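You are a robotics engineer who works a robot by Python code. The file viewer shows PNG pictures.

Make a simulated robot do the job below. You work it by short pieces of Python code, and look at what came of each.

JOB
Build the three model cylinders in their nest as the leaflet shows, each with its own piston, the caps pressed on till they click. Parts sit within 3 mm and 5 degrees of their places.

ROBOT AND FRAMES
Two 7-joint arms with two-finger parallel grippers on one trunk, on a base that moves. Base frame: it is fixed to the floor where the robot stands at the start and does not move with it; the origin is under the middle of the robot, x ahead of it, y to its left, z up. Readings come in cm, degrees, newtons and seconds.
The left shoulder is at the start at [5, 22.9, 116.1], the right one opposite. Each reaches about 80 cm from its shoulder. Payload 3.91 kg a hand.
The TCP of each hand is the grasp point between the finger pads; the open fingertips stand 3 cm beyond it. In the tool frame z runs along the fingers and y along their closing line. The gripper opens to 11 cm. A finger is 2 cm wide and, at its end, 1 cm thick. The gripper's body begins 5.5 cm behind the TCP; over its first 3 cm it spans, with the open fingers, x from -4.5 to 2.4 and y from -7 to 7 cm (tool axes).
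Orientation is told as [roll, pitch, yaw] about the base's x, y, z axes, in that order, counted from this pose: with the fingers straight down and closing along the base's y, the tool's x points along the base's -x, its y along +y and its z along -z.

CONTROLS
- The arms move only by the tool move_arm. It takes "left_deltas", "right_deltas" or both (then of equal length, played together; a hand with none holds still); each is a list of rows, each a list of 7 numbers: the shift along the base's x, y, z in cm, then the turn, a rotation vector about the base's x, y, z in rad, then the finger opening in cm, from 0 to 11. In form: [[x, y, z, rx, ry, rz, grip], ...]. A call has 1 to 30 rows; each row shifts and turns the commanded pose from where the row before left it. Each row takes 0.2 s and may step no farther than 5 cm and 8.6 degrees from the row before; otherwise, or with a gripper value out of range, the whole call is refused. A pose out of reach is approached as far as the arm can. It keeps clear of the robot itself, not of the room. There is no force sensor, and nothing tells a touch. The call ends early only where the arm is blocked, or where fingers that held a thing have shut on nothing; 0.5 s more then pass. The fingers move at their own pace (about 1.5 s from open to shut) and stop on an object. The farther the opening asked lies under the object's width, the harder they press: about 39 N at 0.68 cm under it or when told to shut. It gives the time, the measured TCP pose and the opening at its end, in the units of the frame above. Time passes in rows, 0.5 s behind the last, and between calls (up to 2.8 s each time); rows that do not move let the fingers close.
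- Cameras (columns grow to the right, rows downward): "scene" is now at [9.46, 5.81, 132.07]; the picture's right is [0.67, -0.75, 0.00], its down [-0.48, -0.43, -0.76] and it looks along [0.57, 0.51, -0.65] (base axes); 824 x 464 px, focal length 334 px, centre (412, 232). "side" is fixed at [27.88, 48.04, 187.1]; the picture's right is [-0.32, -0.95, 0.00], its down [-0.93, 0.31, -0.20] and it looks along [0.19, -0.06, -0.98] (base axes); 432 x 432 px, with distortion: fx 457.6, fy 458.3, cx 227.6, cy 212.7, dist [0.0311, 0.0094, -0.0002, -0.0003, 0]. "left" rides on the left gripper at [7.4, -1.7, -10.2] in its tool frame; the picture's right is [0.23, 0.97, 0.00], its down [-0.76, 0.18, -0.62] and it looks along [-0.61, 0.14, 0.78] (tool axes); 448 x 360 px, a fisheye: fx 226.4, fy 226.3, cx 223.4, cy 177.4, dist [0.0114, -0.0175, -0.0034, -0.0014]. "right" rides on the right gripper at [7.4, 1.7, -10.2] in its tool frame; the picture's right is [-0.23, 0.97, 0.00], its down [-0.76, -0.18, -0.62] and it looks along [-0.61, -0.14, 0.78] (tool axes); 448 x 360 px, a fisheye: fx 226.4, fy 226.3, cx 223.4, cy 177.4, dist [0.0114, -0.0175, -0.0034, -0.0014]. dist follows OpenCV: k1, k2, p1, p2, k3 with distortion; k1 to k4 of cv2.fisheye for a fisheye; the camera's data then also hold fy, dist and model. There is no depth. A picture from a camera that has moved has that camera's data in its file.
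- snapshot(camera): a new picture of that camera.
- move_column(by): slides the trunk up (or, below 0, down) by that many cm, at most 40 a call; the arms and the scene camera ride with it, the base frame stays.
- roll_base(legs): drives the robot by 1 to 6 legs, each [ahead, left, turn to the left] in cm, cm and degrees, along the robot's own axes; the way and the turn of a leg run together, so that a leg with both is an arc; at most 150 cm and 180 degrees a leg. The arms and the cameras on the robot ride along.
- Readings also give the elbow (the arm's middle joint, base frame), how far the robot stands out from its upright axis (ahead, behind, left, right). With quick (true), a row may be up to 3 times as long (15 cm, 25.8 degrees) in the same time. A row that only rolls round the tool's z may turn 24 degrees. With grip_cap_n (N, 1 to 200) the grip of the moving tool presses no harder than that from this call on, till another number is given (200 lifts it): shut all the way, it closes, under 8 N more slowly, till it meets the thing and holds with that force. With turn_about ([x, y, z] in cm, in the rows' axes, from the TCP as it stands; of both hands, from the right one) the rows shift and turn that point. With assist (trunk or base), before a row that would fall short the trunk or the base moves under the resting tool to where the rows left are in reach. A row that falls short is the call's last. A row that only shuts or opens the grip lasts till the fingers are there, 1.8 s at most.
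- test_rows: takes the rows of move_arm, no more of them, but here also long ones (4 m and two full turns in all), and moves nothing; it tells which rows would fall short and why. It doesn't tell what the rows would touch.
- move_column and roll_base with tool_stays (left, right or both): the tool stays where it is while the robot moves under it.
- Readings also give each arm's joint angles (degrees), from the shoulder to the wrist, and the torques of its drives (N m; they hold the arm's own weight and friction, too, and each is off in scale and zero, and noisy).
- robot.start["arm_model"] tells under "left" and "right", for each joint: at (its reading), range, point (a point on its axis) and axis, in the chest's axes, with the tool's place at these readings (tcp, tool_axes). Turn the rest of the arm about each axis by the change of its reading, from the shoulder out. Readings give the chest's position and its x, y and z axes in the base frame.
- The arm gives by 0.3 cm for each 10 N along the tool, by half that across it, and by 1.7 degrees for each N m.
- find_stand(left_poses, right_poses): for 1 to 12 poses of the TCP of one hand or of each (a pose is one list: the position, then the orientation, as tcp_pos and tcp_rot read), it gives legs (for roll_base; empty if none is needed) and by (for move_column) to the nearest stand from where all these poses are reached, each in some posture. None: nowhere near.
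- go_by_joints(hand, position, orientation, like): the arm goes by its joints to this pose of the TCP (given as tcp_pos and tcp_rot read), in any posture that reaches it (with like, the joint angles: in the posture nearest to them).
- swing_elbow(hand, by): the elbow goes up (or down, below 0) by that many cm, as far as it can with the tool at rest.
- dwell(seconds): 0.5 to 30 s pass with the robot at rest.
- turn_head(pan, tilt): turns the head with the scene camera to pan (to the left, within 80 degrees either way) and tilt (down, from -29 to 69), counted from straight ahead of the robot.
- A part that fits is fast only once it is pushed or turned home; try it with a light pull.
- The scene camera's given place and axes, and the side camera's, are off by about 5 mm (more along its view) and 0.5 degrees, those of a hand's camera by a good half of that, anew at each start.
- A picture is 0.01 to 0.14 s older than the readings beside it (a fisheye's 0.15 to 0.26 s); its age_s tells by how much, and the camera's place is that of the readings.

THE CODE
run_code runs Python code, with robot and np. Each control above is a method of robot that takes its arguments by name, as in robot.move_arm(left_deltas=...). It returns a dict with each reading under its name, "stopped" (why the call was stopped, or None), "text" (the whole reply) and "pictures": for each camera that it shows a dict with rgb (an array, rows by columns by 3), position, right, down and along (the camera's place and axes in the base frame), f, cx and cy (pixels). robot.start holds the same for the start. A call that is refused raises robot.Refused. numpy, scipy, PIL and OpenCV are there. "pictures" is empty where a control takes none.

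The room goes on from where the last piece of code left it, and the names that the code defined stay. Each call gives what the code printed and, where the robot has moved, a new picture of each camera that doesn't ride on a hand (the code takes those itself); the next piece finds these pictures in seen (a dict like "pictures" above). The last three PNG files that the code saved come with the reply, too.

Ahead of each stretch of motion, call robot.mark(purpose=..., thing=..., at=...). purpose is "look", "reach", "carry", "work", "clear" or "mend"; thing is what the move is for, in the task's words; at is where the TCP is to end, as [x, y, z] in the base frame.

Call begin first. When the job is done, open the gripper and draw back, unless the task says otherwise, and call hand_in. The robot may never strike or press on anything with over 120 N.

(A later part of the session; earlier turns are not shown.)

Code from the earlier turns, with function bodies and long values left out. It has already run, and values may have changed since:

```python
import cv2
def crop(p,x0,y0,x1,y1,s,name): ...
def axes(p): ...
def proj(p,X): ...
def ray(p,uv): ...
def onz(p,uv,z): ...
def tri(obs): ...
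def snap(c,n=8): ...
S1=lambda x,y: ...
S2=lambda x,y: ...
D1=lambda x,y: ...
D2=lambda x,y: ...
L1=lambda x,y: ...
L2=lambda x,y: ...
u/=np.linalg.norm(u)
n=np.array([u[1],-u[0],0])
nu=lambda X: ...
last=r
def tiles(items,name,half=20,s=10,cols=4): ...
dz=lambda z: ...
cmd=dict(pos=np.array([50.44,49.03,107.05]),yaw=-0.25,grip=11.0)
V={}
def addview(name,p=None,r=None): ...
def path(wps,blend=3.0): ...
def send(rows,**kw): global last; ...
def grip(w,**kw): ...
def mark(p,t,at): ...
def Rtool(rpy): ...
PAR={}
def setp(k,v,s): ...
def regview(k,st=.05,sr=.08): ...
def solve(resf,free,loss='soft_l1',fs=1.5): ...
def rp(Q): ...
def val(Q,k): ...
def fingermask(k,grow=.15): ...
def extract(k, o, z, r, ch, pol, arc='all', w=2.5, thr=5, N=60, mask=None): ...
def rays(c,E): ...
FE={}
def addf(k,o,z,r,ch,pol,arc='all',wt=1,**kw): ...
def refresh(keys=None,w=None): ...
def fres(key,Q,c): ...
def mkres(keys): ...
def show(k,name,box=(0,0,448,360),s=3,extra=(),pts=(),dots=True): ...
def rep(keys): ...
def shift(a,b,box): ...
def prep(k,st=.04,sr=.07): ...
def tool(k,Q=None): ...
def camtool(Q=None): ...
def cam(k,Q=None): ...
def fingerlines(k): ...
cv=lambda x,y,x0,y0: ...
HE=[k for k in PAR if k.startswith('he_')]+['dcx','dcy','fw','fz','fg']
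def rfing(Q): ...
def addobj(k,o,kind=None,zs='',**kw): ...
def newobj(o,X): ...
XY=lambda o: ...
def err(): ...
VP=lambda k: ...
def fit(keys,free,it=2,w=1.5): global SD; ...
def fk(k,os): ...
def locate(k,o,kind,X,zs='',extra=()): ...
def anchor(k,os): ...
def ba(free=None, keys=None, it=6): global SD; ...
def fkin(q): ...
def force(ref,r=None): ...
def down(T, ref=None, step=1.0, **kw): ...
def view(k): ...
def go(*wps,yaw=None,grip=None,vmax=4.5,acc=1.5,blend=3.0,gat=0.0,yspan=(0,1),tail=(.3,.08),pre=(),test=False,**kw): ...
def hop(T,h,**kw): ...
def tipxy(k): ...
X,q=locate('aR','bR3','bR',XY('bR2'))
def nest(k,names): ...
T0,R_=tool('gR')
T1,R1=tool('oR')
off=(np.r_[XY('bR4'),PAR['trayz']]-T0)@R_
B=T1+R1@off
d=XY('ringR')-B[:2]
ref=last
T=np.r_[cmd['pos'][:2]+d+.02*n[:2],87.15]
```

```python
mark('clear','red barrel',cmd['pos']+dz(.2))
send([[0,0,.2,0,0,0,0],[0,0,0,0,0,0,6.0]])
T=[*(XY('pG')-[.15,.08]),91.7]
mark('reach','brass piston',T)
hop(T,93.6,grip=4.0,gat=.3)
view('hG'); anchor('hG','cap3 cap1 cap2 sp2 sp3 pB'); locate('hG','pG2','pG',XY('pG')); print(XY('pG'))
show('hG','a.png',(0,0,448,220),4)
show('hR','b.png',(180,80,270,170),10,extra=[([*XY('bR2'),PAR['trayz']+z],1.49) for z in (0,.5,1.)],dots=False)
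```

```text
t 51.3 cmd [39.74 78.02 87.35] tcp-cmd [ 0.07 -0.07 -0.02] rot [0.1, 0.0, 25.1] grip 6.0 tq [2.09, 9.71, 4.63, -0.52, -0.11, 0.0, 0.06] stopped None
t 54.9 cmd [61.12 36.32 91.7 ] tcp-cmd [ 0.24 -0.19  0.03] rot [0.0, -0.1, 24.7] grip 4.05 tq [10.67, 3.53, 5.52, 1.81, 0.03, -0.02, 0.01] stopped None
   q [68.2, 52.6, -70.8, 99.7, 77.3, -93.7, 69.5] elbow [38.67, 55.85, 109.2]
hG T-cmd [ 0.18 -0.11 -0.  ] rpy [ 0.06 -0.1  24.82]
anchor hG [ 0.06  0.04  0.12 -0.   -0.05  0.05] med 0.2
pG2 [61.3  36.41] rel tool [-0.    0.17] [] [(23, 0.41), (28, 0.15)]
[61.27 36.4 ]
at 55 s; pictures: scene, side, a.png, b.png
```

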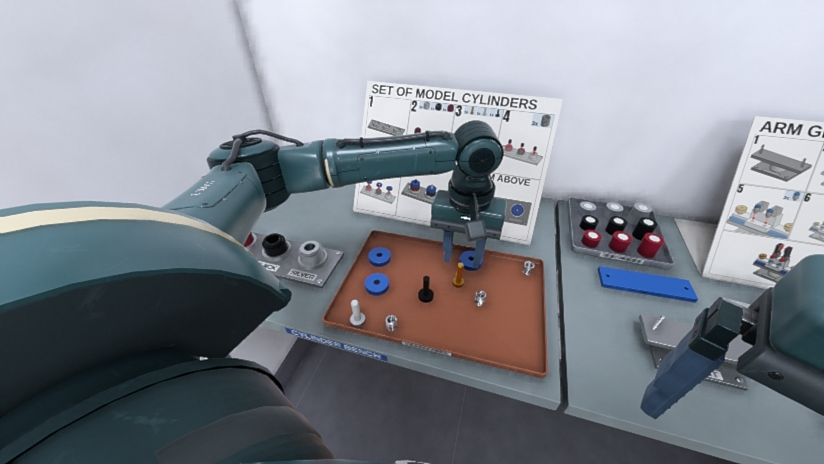

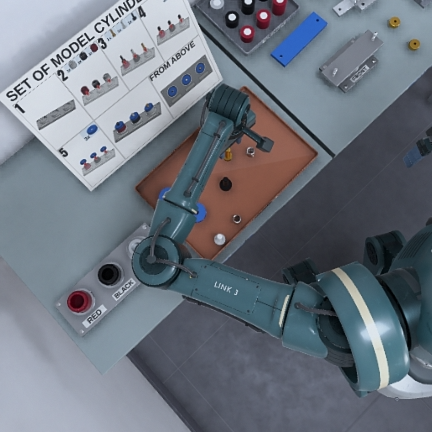

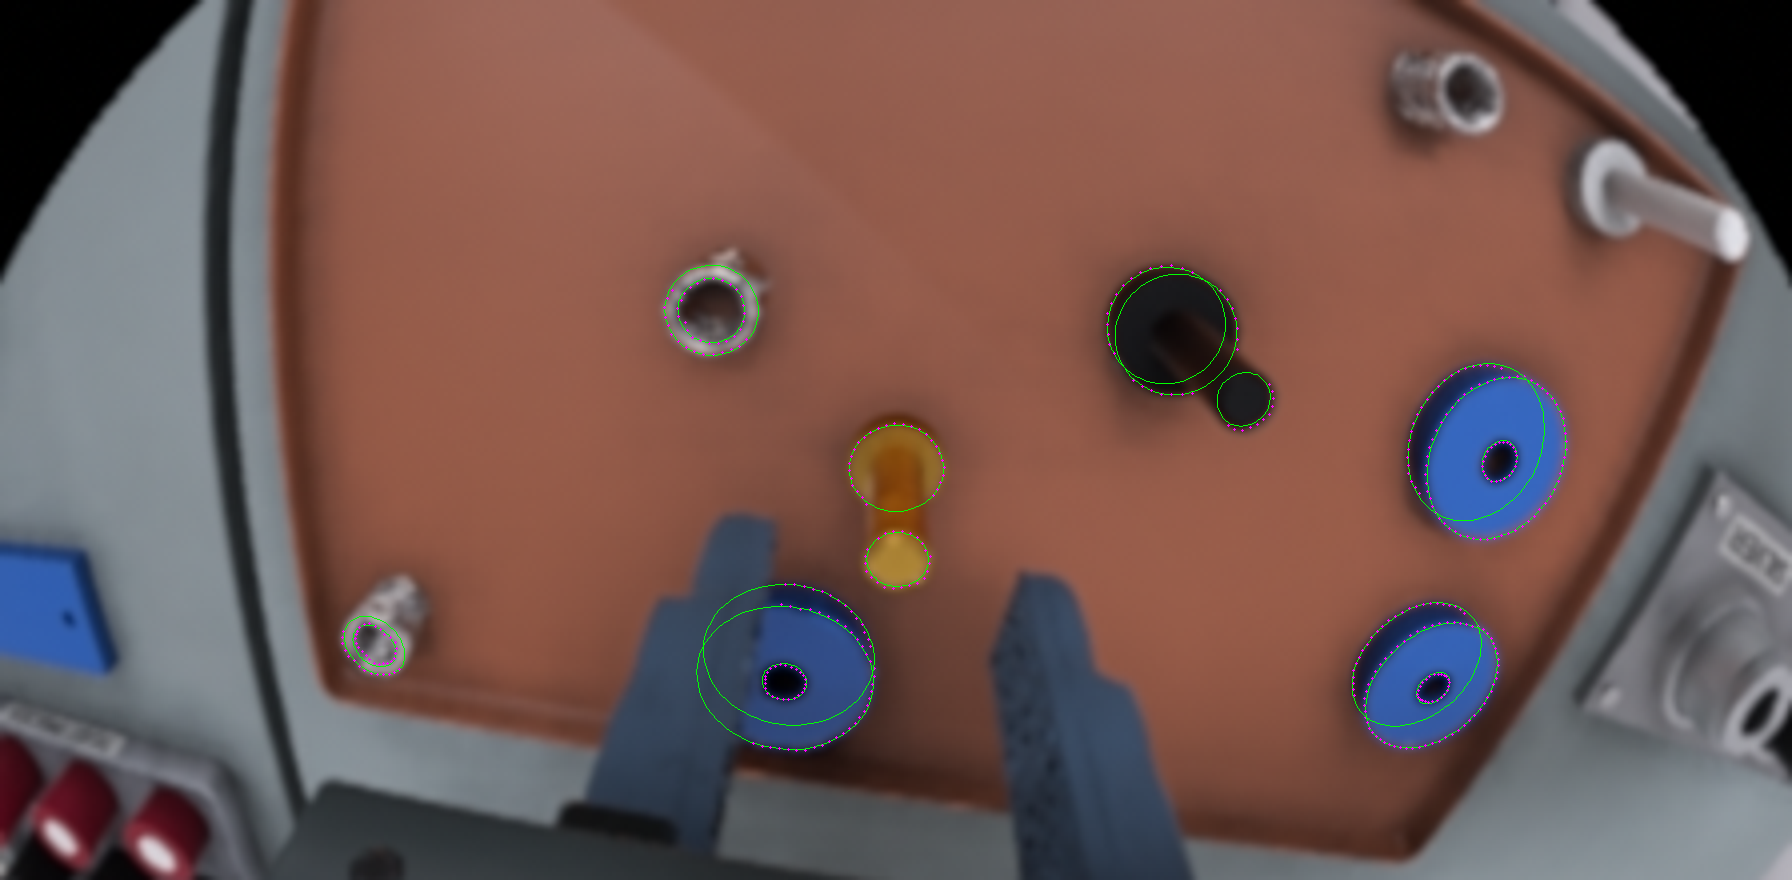

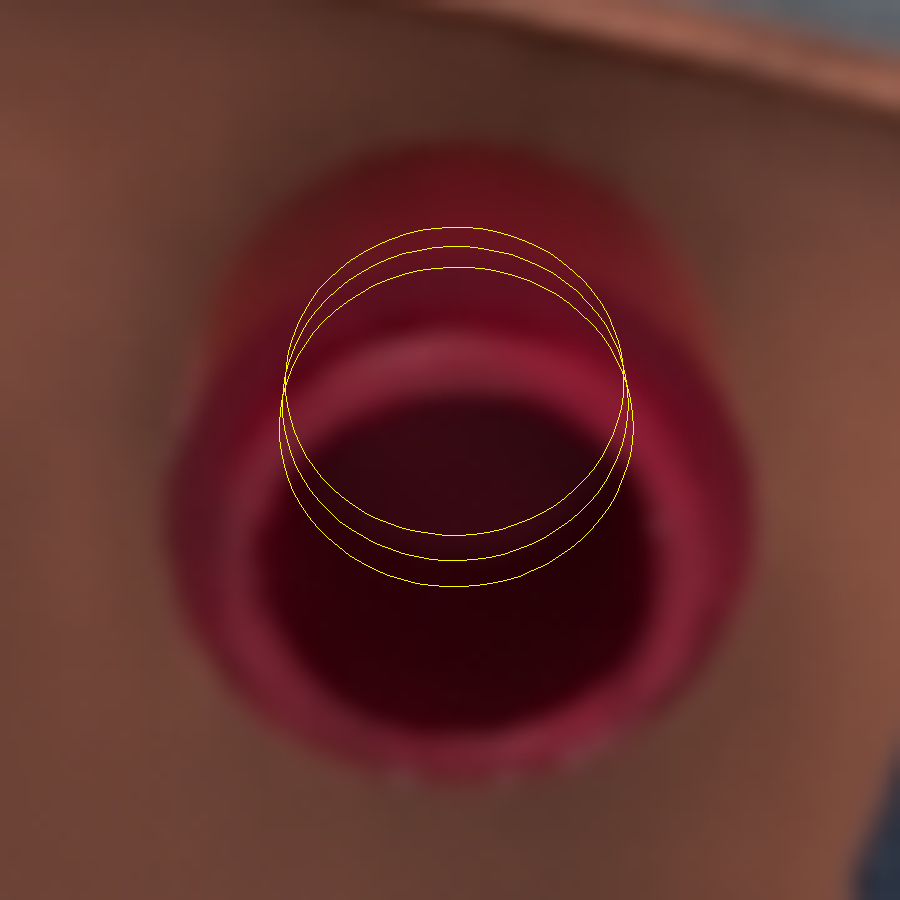

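```python
def tipxy(k): T,R=tool(k); return (T+R@[0,-.025,3])[:2]
d=XY('pG2')-tipxy('hG'); print(d)
T=[*(cmd['pos'][:2]+d+[.06,-.03]),89.12]
mark('reach','brass piston',T); ref=last
cmd['grip']=3.0
down(T,ref)
view('aG'); assert np.abs(err()).max()<.4
anchor('aG','cap1 cap2 sp2 sp3 pB')
X,q=locate('aG','pG3','pG',XY('pG2'))
assert np.linalg.norm(X-XY('pG2'))<.25 and sum(v[0] for v in q.values())>30
grip(0)
view('gG'); anchor('gG','cap1 cap2 sp2 sp3 pB'); V['gG']['mask']=fingermask('gG',.02); locate('gG','pG4','pG',XY('pG3'))
show('gG','b.png',(160,80,290,200),8)
```

```text
[-0.08  0.17]
t 56.2 cmd [61.1  36.46 89.12] tcp-cmd [ 0.24 -0.1   0.03] rot [0.0, 0.0, 24.7] grip 3.03 tq [10.8, 2.78, 5.38, 1.24, -0.03, -0.01, -0.02] stopped None
   F [-0.37 -0.12  0.64]
aG T-cmd [ 0.16 -0.11 -0.03] rpy [ 0.01 -0.03 24.76]
anchor aG [-0.03  0.    0.02  0.01 -0.05  0.09] med 0.2
pG3 [61.28 36.41] rel tool [-0.06  0.03] [] [(18, 0.25), (28, 0.11)]
t 57.4 cmd [61.1  36.46 89.12] tcp-cmd [ 0.24 -0.1   0.02] rot [0.0, 0.0, 24.7] grip 1.11 tq [10.95, 3.3, 5.02, 1.71, 0.01, -0.08, 0.07] stopped None
gG T-cmd [ 0.16 -0.11 -0.04] rpy [ 0.01 -0.03 24.76]
anchor gG [-0.03  0.01 -0.09  0.02 -0.04  0.08] med 0.21
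pG4 [61.28 36.39] rel tool [-0.05  0.01] [] [(8, 0.55), (22, 0.1)]
at 57 s; pictures: scene, side, b.png
```

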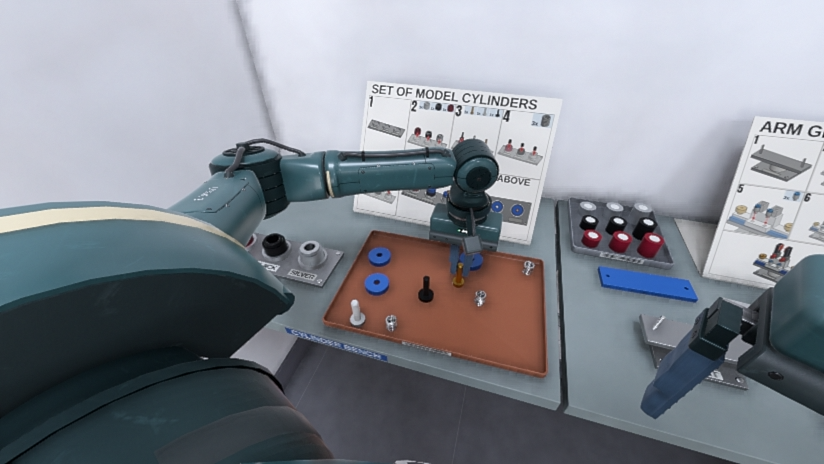

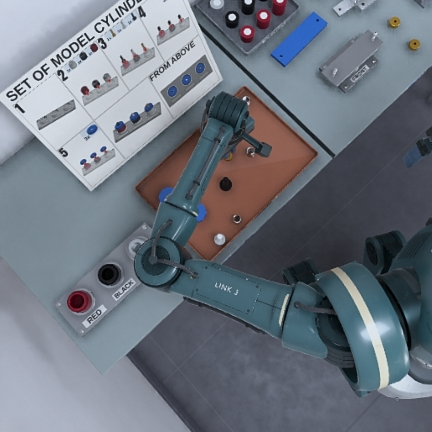

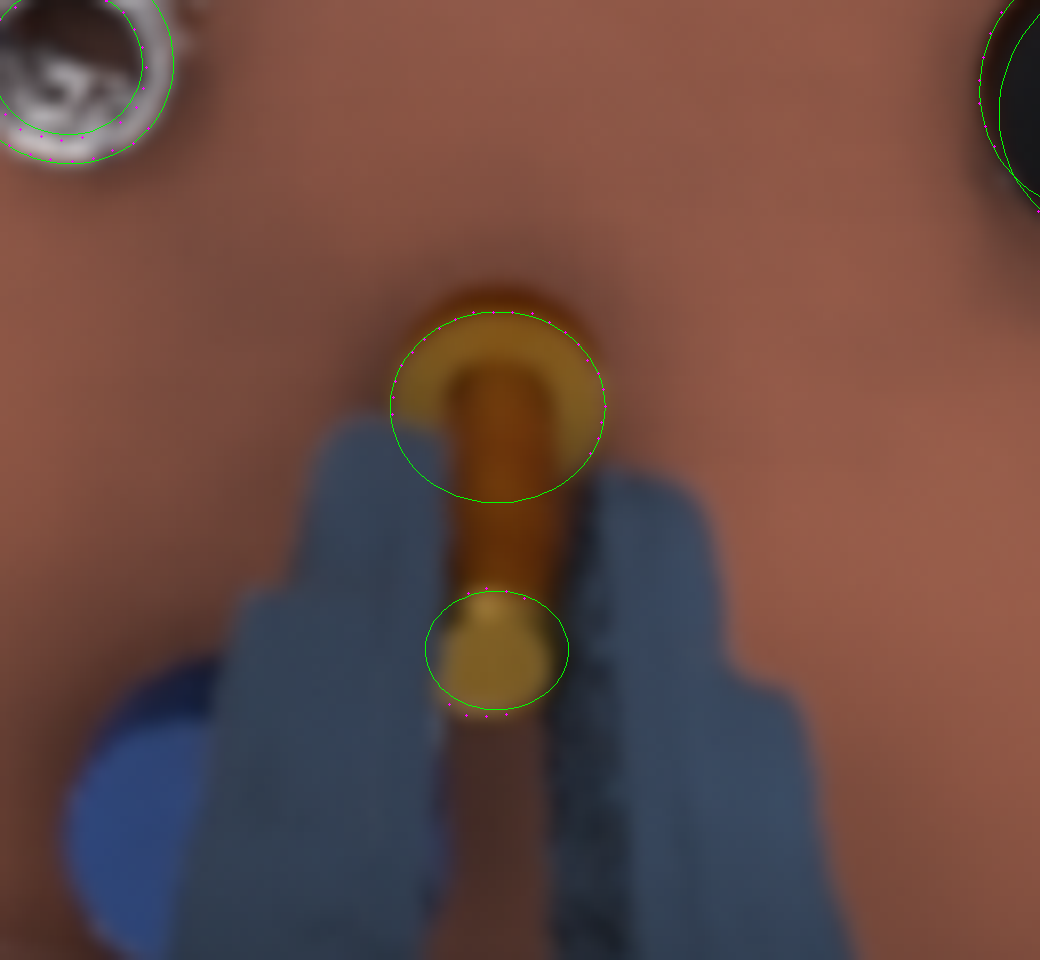

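```python
newobj('nR',XY('ringR'))
def held(g,o,k,z):
    T0,R_=tool(g); T1,R1=tool(k); return T1+R1@((np.r_[XY(o),val(PAR,z)]-T0)@R_)
def maskheld(k,circs):
    c=cam(k); m=fingermask(k); a=np.linspace(0,2*np.pi,40); D=np.stack([np.cos(a),np.sin(a),0*a],1)
    for (Xa,Xb,r) in circs: cv2.fillConvexPoly(m,cv2.convexHull(proj(c,np.r_[Xa+r*D,Xb+r*D]).astype(np.int32)),1)
    V[k]['mask']=m
T=[*(XY('nS')-[.18,-.05]),94.3]
mark('carry','brass piston',T)
hop(T,96.2,blend=3.5)
view('oG')
k='oG'; H=lambda z:held('gG','pG4','oG',z)
maskheld(k,[(H('trayz'),H('phz'),1.25),(H('phz'),H('ptz'),.75)])
nest(k,'nS nB nR')
for o in ['cap1','cap2']: addobj(k,o)
ba(it=4); refresh(w=1.5); ba(it=3); rep(HE+['nRx','nRy','nBx','nBy','nSx','nSy','btzN','ptz','phz','trayz'])
d=XY('nS')-H('trayz')[:2]; print('d',d,H('trayz'),'T-cmd',tool(k)[0]-cmd['pos'],'slip',shift(V['gG'],V[k],(212,118,234,136)))
show(k,'a.png',(0,0,448,220),4)
show(k,'b.png',(170,70,280,180),9,extra=[(H('phz'),PAR['pGR']),(H('trayz'),PAR['pGR']),(H('ptz'),.6)])
```

```text
t 60.3 cmd [46.73 62.58 94.3 ] tcp-cmd [ 0.02 -0.01 -0.08] rot [0.0, -0.1, 24.7] grip 1.11 tq [3.49, 7.41, 5.41, -0.42, -0.01, -0.03, -0.05] stopped None
   q [59.9, 99.1, -69.3, 103.9, 92.2, -80.0, 30.5] elbow [17.35, 63.23, 118.59]
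oG T-cmd [ 0.06 -0.06 -0.18] rpy [ 0.01 -0.13 24.75]
med res px 0.192
med res px 0.195
he_t0 0.08(0.01), he_r0 0.00(0.05), he_t1 -0.23(0.04), he_r1 -0.10(0.08), he_t2 -0.67(0.09), he_r2 -0.21(0.04), dcx 0.20(0.27), dcy 1.10(0.18), fw 0.95(0.02), fz 2.90(0.06), fg 0.09(0.02), nRx 39.91(0.05), nRy 78.04(0.05), nBx 43.31(0.04), nBy 70.25(0.04), nSx 46.86(0.04), nSy 62.55(0.03), btzN 86.52(0.09), ptz 87.67(0.09), phz 83.35(0.09), trayz 82.57(0.09)
Traceback (most recent call last):
  File "code33", line 18, in <module>
    d=XY('nS')-H('trayz')[:2]; print('d',d,H('trayz'),'T-cmd',tool(k)[0]-cmd['pos'],'slip',shift(V['gG'],V[k],(212,118,234,136)))
                                                                                           ~~~~~^^^^^^^^^^^^^^^^^^^^^^^^^^^^^^^^
  File "code12", line 5, in shift
    M=np.eye(2,3,dtype=np.float32); _,M=cv2.findTransformECC(A,B,M,cv2.MOTION_TRANSLATION); return M[:,2]
                                        ~~~~~~~~~~~~~~~~~~~~^^^^^^^^^^^^^^^^^^^^^^^^^^^^^^
cv2.error: OpenCV(4.12.0) /io/opencv/modules/video/src/ecc.cpp:589: error: (-7:Iterations do not converge) The algorithm stopped before its convergence. The correlation is going to be minimized. Images may be uncorrelated or non-overlapped in function 'findTransformECC'
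at 60 s; pictures: scene, side
```

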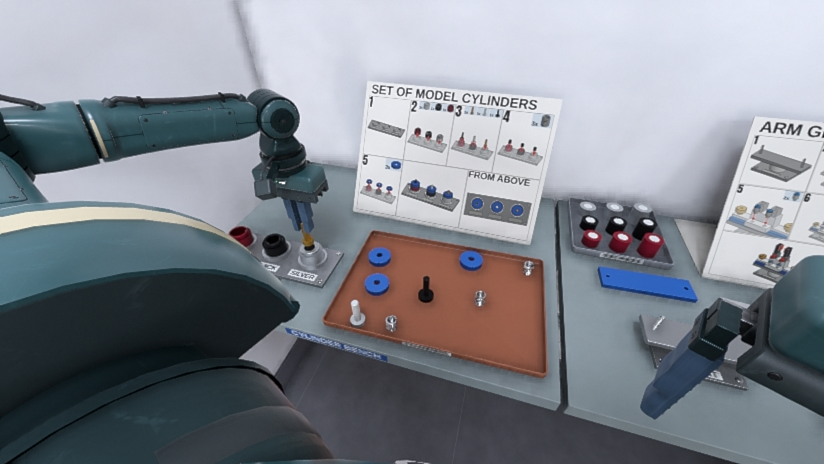

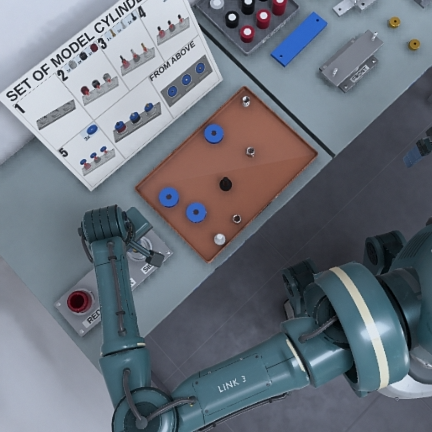

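```python
d=XY('nS')-H('trayz')[:2]; print('d',d,H('trayz'),'T-cmd',tool(k)[0]-cmd['pos'])
show(k,'a.png',(0,0,448,220),4)
show(k,'b.png',(170,70,280,180),9,extra=[(H('phz'),PAR['pGR']),(H('trayz'),PAR['pGR']),(H('ptz'),.6)])
```

```text
d [-0.04 -0.01] [46.9  62.56 87.81] T-cmd [ 0.12 -0.07 -0.08]
at 60 s; pictures: a.png, b.png
```

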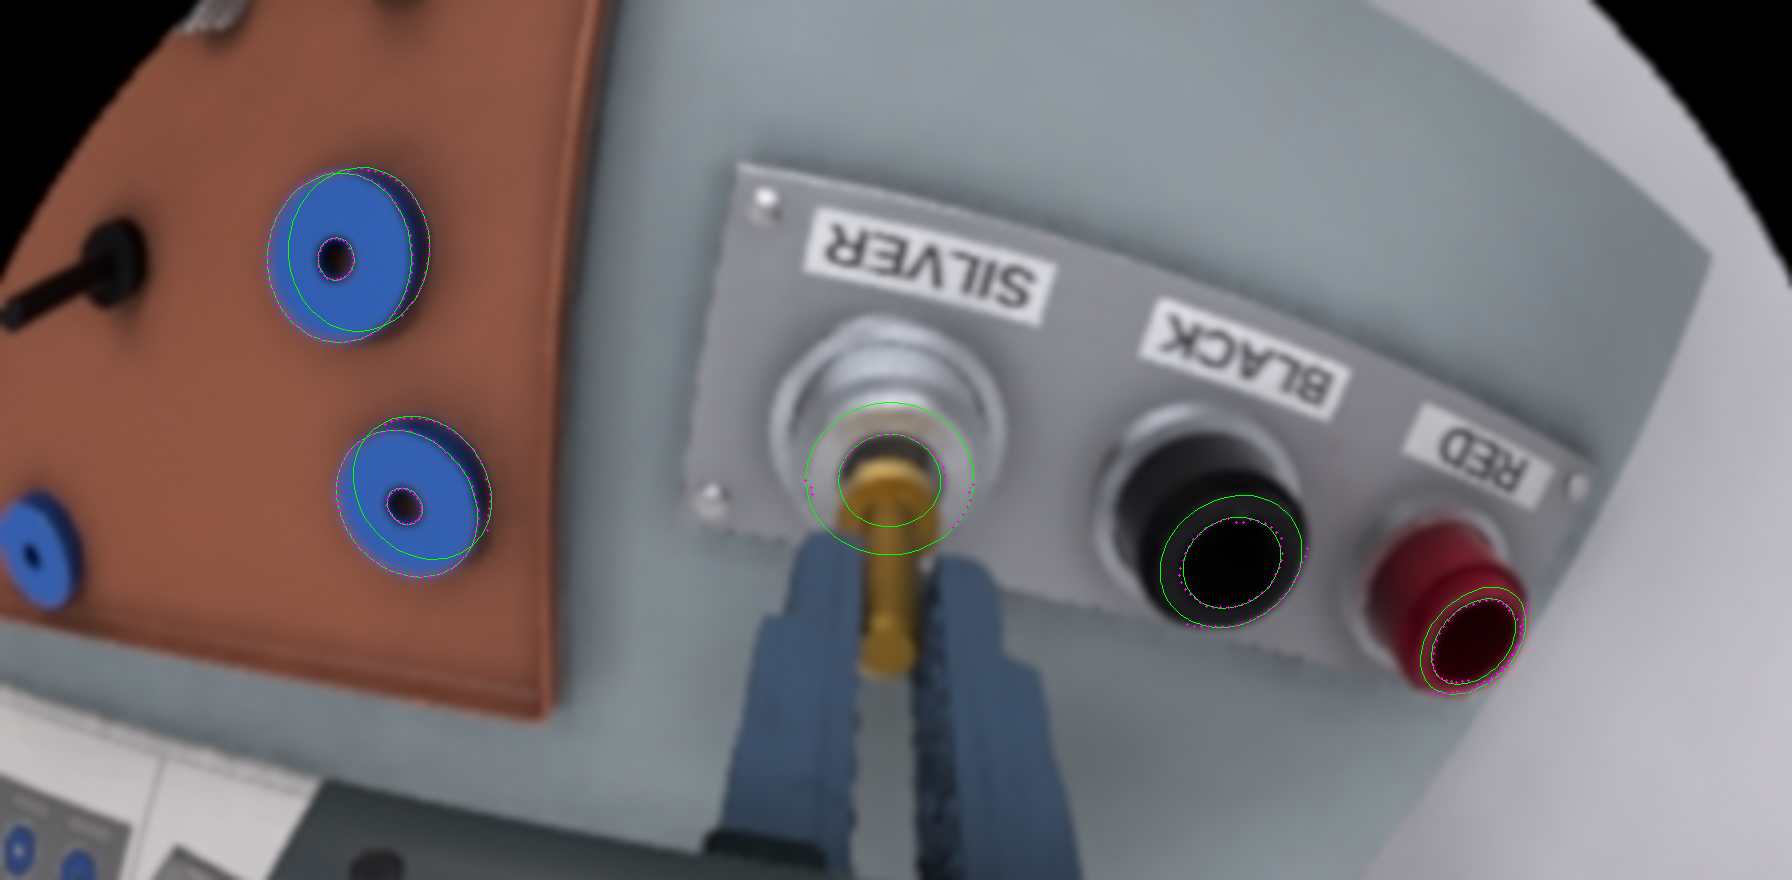

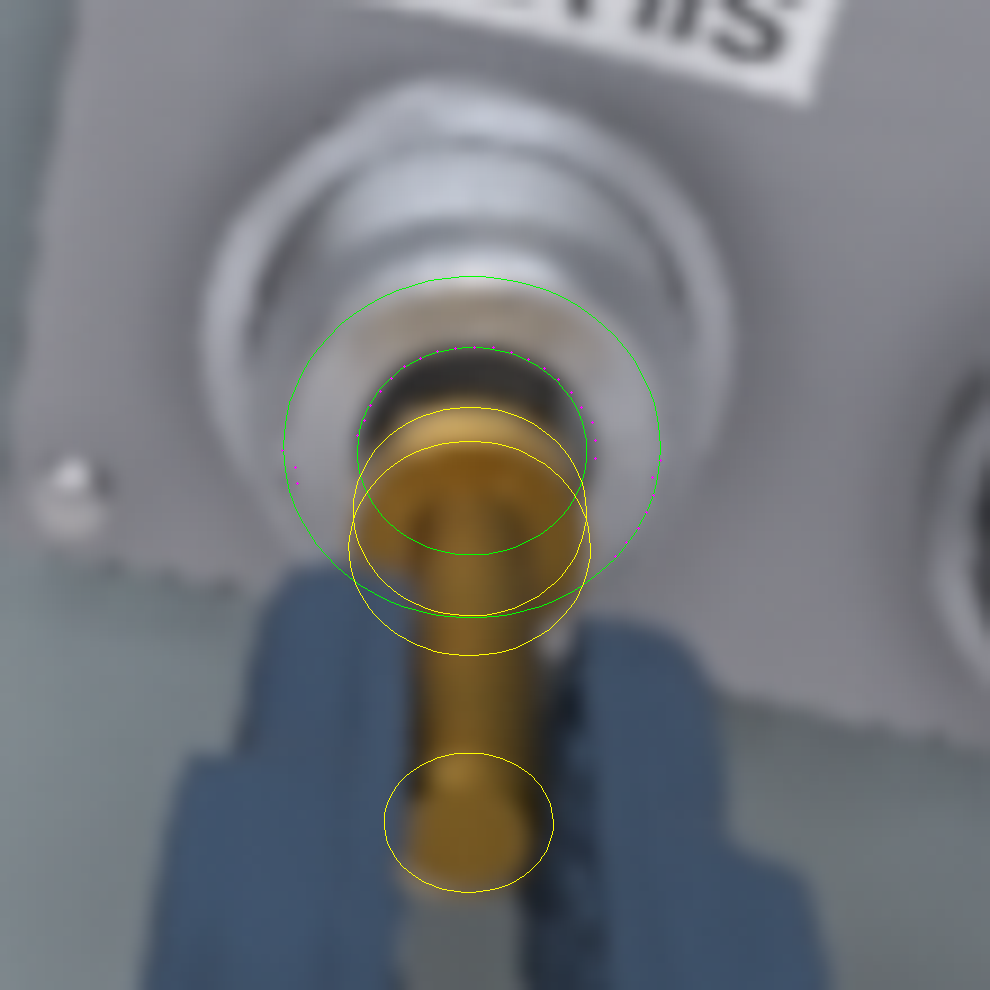

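```python
ref=last
T=np.r_[cmd['pos'][:2]+[0,.0],89.72]
mark('carry','brass piston',T)
down([*T[:2],92.5],ref,step=.8)
view('iG'); k='iG'; H=lambda z:held('gG','pG4',k,z)
nest(k,'nB nR'); [addobj(k,o) for o in ['cap1','cap2']]; fit(fk(k,['nB','nR','cap1','cap2']),VP(k)); print(H('trayz'),XY('nS'))
show(k,'a.png',(170,70,280,180),9,extra=[(H('phz'),PAR['pGR']),(H('ptz'),.6),([*XY('nS'),PAR['btzN']],PAR['bSr'])])
if err()[2]<.15 and force(ref)[2]<4:
    down(T,ref,step=1.0)
    view('sG'); k='sG'
    nest(k,'nB nR'); [addobj(k,o) for o in ['cap1','cap2']]; fit(fk(k,['nB','nR','cap1','cap2']),VP(k)); print(H('trayz'))
    show(k,'b.png',(170,80,280,190),9,extra=[(H('ptz'),.6),([*XY('nS'),PAR['btzN']],PAR['bSr'])])
```

```text
t 61.4 cmd [46.73 62.58 92.5 ] tcp-cmd [ 0.2  -0.08 -0.01] rot [0.0, -0.1, 24.7] grip 1.11 tq [3.65, 6.77, 5.55, -0.13, -0.03, 0.02, 0.07] stopped None
   F [-0.33  0.16  0.08]
iG T-cmd [ 0.09 -0.06 -0.07] rpy [ 0.02 -0.09 24.76]
[46.81 62.53 86.12] [46.86 62.55]
t 62.5 cmd [46.73 62.58 89.72] tcp-cmd [ 0.26 -0.07  0.25] rot [0.0, -0.1, 24.7] grip 1.11 tq [2.13, 6.54, 4.14, -0.63, -0.05, 0.22, 0.03] stopped None
   F [-1.11 -0.22  5.39]
sG T-cmd [ 0.24 -0.03  0.19] rpy [-0.03 -0.14 24.74]
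[46.97 62.58 83.52]
at 63 s; pictures: scene, side, a.png, b.png
```

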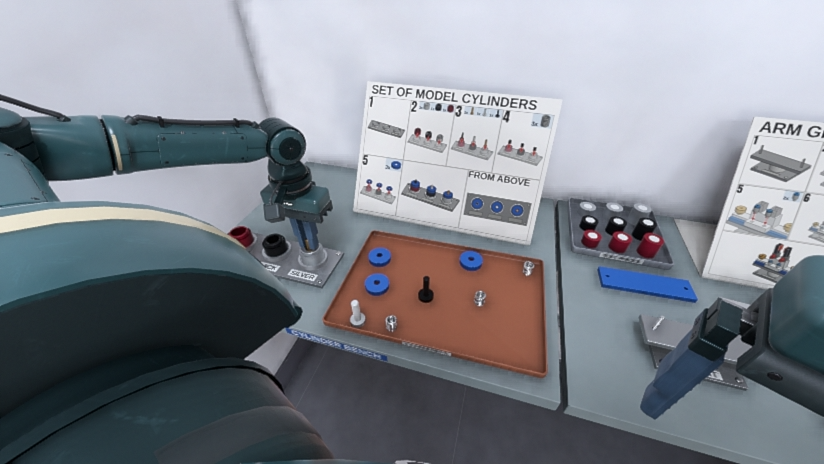

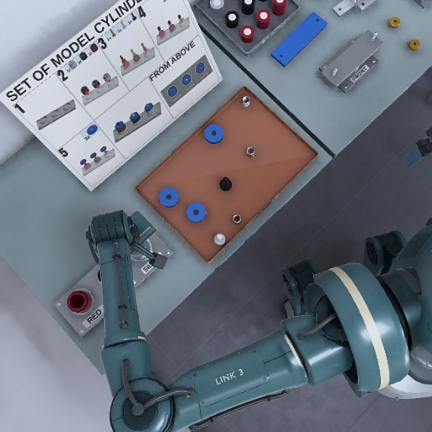

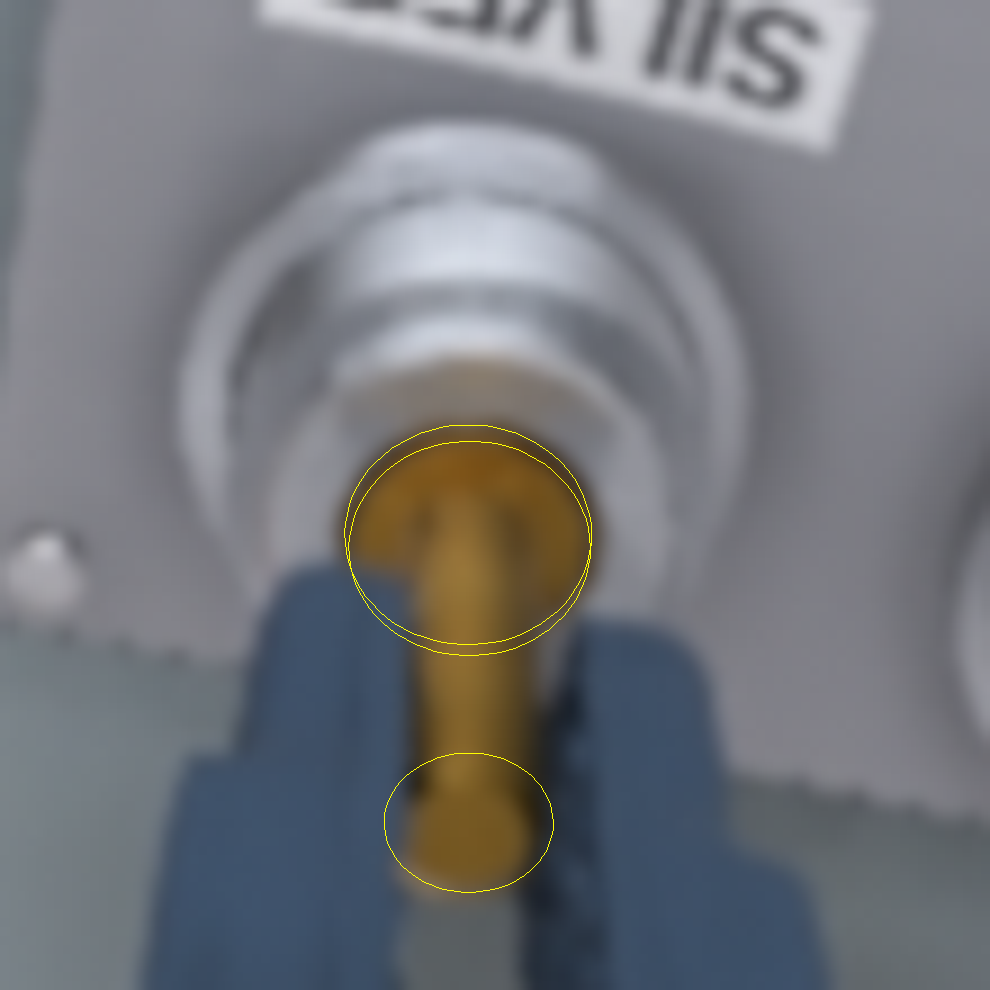

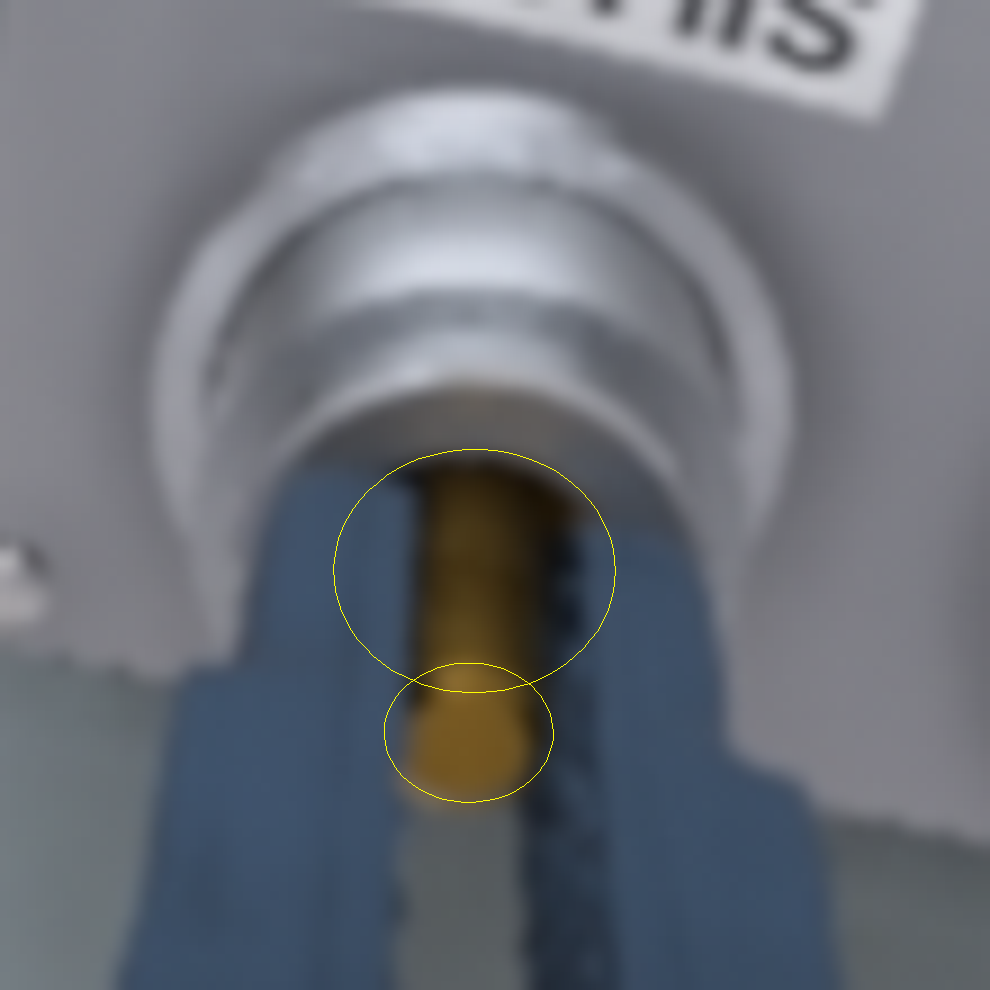

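```python
mark('clear','brass piston',cmd['pos']+dz(.2))
send([[-.06,0,.2,0,0,0,0],[0,0,0,0,0,0,3.6]])
T=[*(XY('pW')-[.15,-.05]),91.8]
mark('reach','white piston',T)
hop(T,94.0,blend=2.2)
view('hW'); anchor('hW','cap1 sp1 sp2 pB'); locate('hW','pW2','pW',XY('pW')); print(XY('pW'))
show('hW','a.png',(0,0,448,220),4)
```

```text
t 63.4 cmd [46.67 62.58 89.92] tcp-cmd [ 0.18 -0.12 -0.05] rot [0.0, -0.1, 24.8] grip 3.6 tq [3.97, 7.74, 5.47, -0.07, 0.03, -0.1, 0.01] stopped None
t 65.6 cmd [42.86 44.67 91.8 ] tcp-cmd [ 0.11 -0.05 -0.07] rot [0.0, -0.1, 24.8] grip 3.6 tq [3.25, 5.26, 4.08, 0.45, 0.06, 0.02, -0.04] stopped None
   q [58.8, 92.6, -72.3, 135.1, 81.3, -79.6, 68.6] elbow [20.29, 63.71, 116.22]
hW T-cmd [ 0.05 -0.01 -0.11] rpy [ 0.03 -0.15 24.84]
anchor hW [-0.03  0.01  0.12 -0.   -0.01  0.02] med 0.2
pW2 [43.02 44.64] rel tool [-0.11 -0.09] [] [(12, 0.25), (12, 0.2)]
[43.01 44.62]
at 66 s; pictures: scene, side, a.png
```

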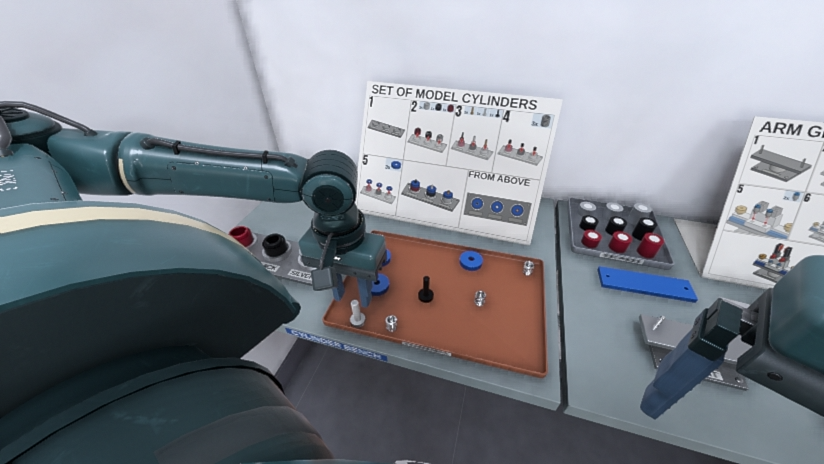

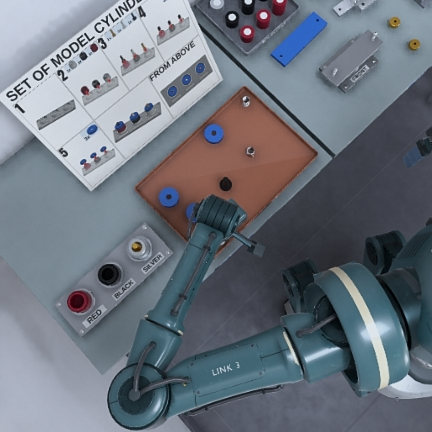

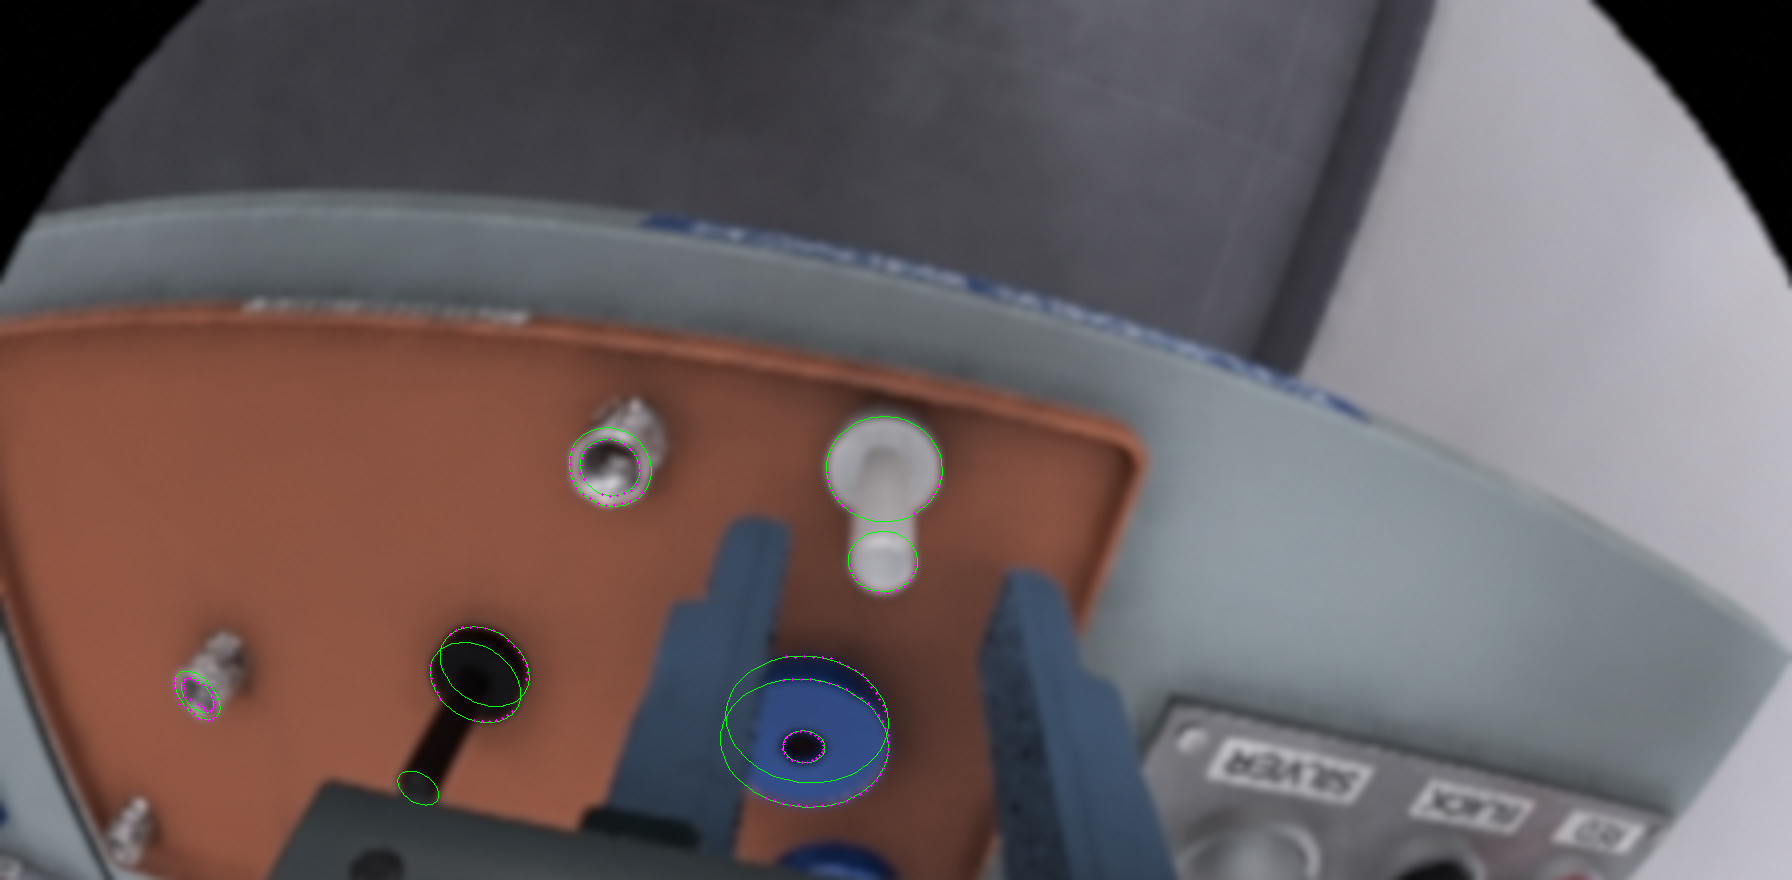

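```python
_addobj=addobj
def addobj(k,o,kind=None,zs='',**kw):
    if (kind or o)=='pW':
        addf(k,o,'ptz','pWr','L',-1,'far',N=24,**kw); addf(k,o,'phz','pWR','L',-1,N=36,thr=10,**kw)
    else: _addobj(k,o,kind,zs,**kw)
d=XY('pW2')-tipxy('hW'); print(d)
T=[*(cmd['pos'][:2]+d),89.15]
mark('reach','white piston',T); ref=last
cmd['grip']=3.0
down(T,ref)
view('aW'); assert np.abs(err()).max()<.4
anchor('aW','cap1 sp1 sp2 pB')
X,q=locate('aW','pW3','pW',XY('pW2'))
assert np.linalg.norm(X-XY('pW2'))<.25 and sum(v[0] for v in q.values())>25
grip(0)
view('gW'); anchor('gW','sp1 sp2 pB'); V['gW']['mask']=fingermask('gW',.05); locate('gW','pW4','pW',XY('pW3'))
show('gW','b.png',(160,80,290,200),8)
```

```text
[ 0.13 -0.02]
t 66.8 cmd [42.98 44.65 89.15] tcp-cmd [ 0.2  -0.15 -0.02] rot [0.0, 0.0, 24.8] grip 2.99 tq [3.45, 6.24, 3.96, 0.91, -0.07, -0.01, 0.07] stopped None
   F [-0.03 -0.42 -0.51]
aW T-cmd [ 0.18 -0.1  -0.05] rpy [-0.01 -0.04 24.8 ]
anchor aW [-0.09  0.03  0.15  0.02  0.01  0.03] med 0.2
pW3 [43.05 44.66] rel tool [0.   0.08] [] [(12, 0.15), (31, 0.19)]
t 68.8 cmd [42.98 44.65 89.15] tcp-cmd [ 0.19 -0.14 -0.03] rot [0.0, 0.0, 24.8] grip 1.06 tq [3.93, 6.13, 4.15, 1.73, 0.04, -0.11, 0.02] stopped None
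gW T-cmd [ 0.17 -0.09 -0.06] rpy [-0.01 -0.04 24.8 ]
anchor gW [-0.08  0.04  0.01  0.02 -0.01  0.01] med 0.25
pW4 [43.09 44.6 ] rel tool [-0.01 -0.01] [] [(2, 0.46), (20, 0.1)]
at 69 s; pictures: scene, side, b.png
```

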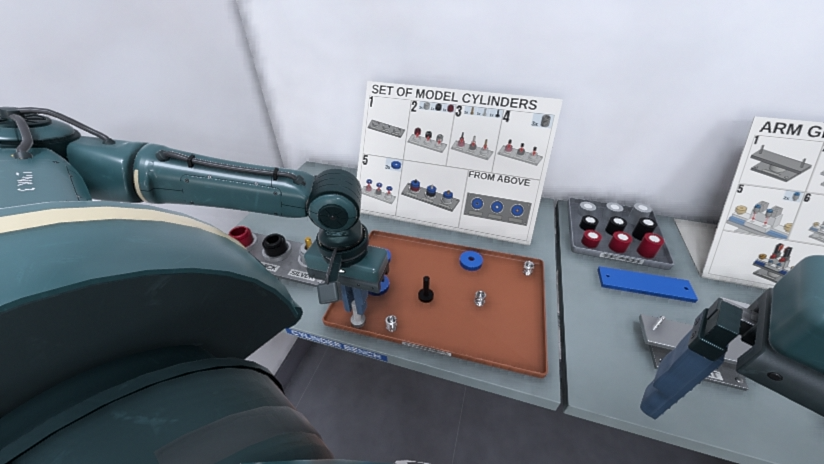

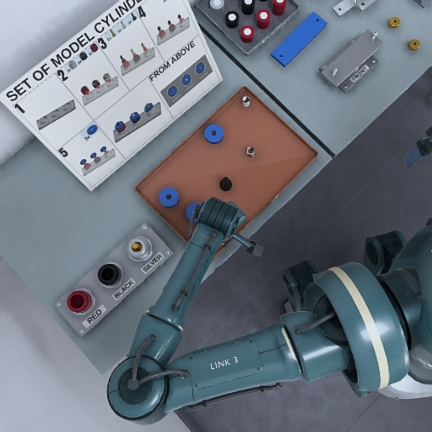

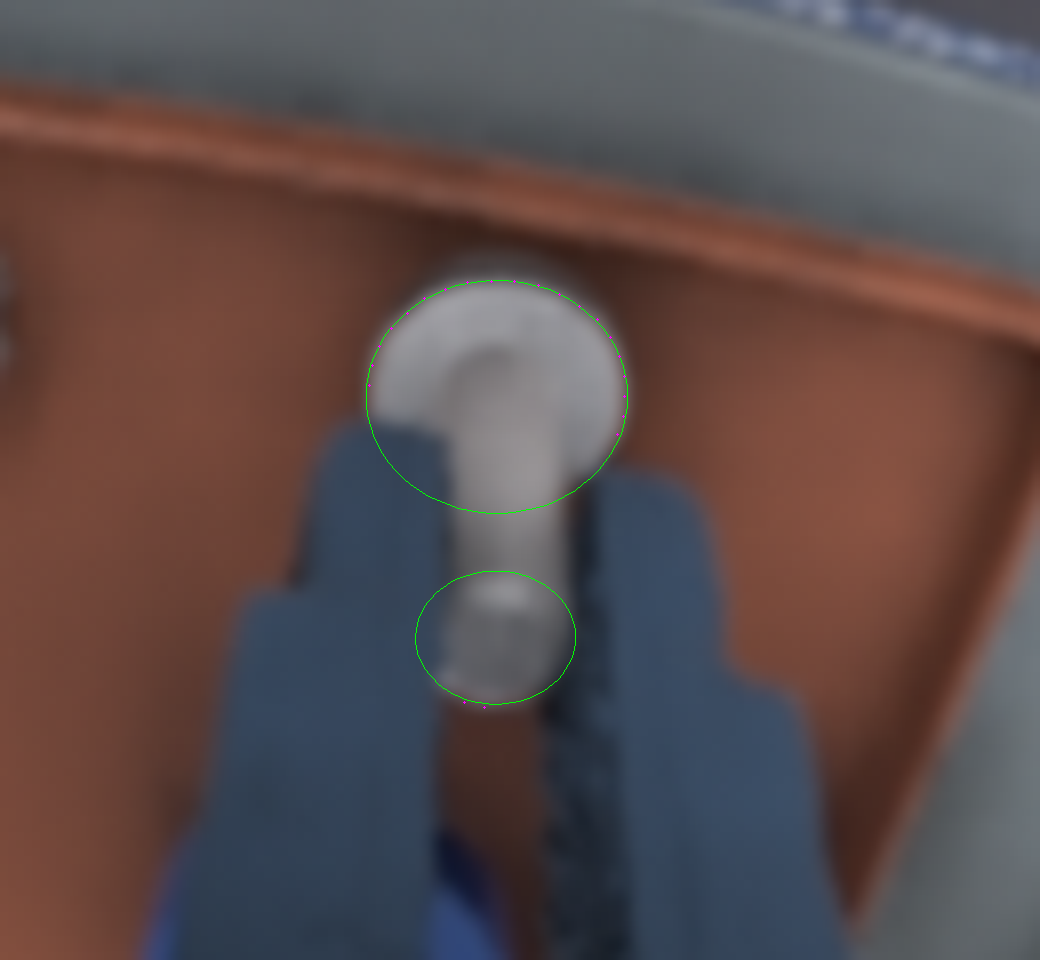

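```python
def nest(k,names):
    for o in names.split():
        t=o[:2]
        if t=='nS': addf(k,o,'btzN','bSr','L',1,N=40); addf(k,o,'btzN','bN','L',-1,'far')
        if t=='nB': addf(k,o,'btzN','bBr','L',1,N=40,thr=2)
        if t=='nR': addf(k,o,'btzN','bRr','R',1,N=40)
        if t=='qG': addf(k,o,'ptzN','pGr','BR',1,'far',N=24)
        if t=='qW': addf(k,o,'ptzN','pWr','L',-1,'far',N=24)
        if t=='qB': addf(k,o,'ptzN','pBr','R',1,'far',N=24)
        if t=='ca': addobj(k,o)
        if t=='ri': addf(k,o,'ringz','ringR','L',-1,side_arc(k,o))
def side_arc(k,o):
    v=cam(k)['position'][:2]-XY(o); v=np.r_[v/np.linalg.norm(v),0]
    return lambda D:(D@v>-.05)&(D@v<.6)
newobj('nS2',XY('nS')+[.07,0]); newobj('qG',XY('nS')+[.1,0]); setp('ptzN',PAR['ptz']+.83,.1)
rod=lambda o:(np.r_[XY(o),86.0],np.r_[XY(o),88.0],.7)
T=[*(XY('nB')-[.12,-.07]),94.3]
mark('carry','white piston',T)
hop(T,96.5,blend=3.5)
k='oW'; view(k); H=lambda z:held('gW','pW4',k,z)
maskheld(k,[(H('trayz'),H('phz'),1.45),(H('phz'),H('ptz'),.75),rod('qG')])
nest(k,'nS2 nB nR qG cap1 cap2 ringB ringR ringS')
ba(it=4); refresh(w=1.5); ba(it=3); rep(['nRx','nRy','nBx','nBy','nS2x','nS2y','qGx','qGy','btzN','ptzN','ptz','phz','trayz','pWR','bBr'])
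d=XY('nB')-H('trayz')[:2]; print('d',d,H('trayz'),'T-cmd',tool(k)[0]-cmd['pos'])
show(k,'a.png',(0,0,448,220),4)
show(k,'b.png',(170,70,280,180),9,extra=[(H('phz'),PAR['pWR']),(H('trayz'),PAR['pWR']),(H('ptz'),.6),([*XY('nB'),PAR['btzN']-.65],2.3),([*XY('nB'),PAR['ringz']],2.3)])
```

```text
t 71.6 cmd [43.19 70.32 94.3 ] tcp-cmd [ 0.17 -0.05  0.09] rot [-0.1, 0.0, 24.8] grip 1.06 tq [2.3, 7.16, 5.37, -0.46, 0.01, -0.04, 0.01] stopped None
   q [61.8, 104.0, -74.1, 93.0, 96.2, -78.2, 14.3] elbow [14.88, 62.79, 119.27]
oW T-cmd [ 0.21 -0.02  0.  ] rpy [-0.05  0.   24.77]
med res px 0.192
med res px 0.195
nRx 39.93(0.04), nRy 78.00(0.04), nBx 43.34(0.04), nBy 70.25(0.03), nS2x 47.02(0.04), nS2y 62.53(0.03), qGx 47.01(0.08), qGy 62.53(0.06), btzN 86.50(0.09), ptzN 88.50(0.10), ptz 87.66(0.09), phz 83.33(0.09), trayz 82.57(0.09), pWR 1.30(0.01), bBr 1.27(0.00)
d [-0.02  0.04] [43.37 70.21 87.99] T-cmd [ 0.17 -0.09  0.21]
at 72 s; pictures: scene, side, a.png, b.png
```

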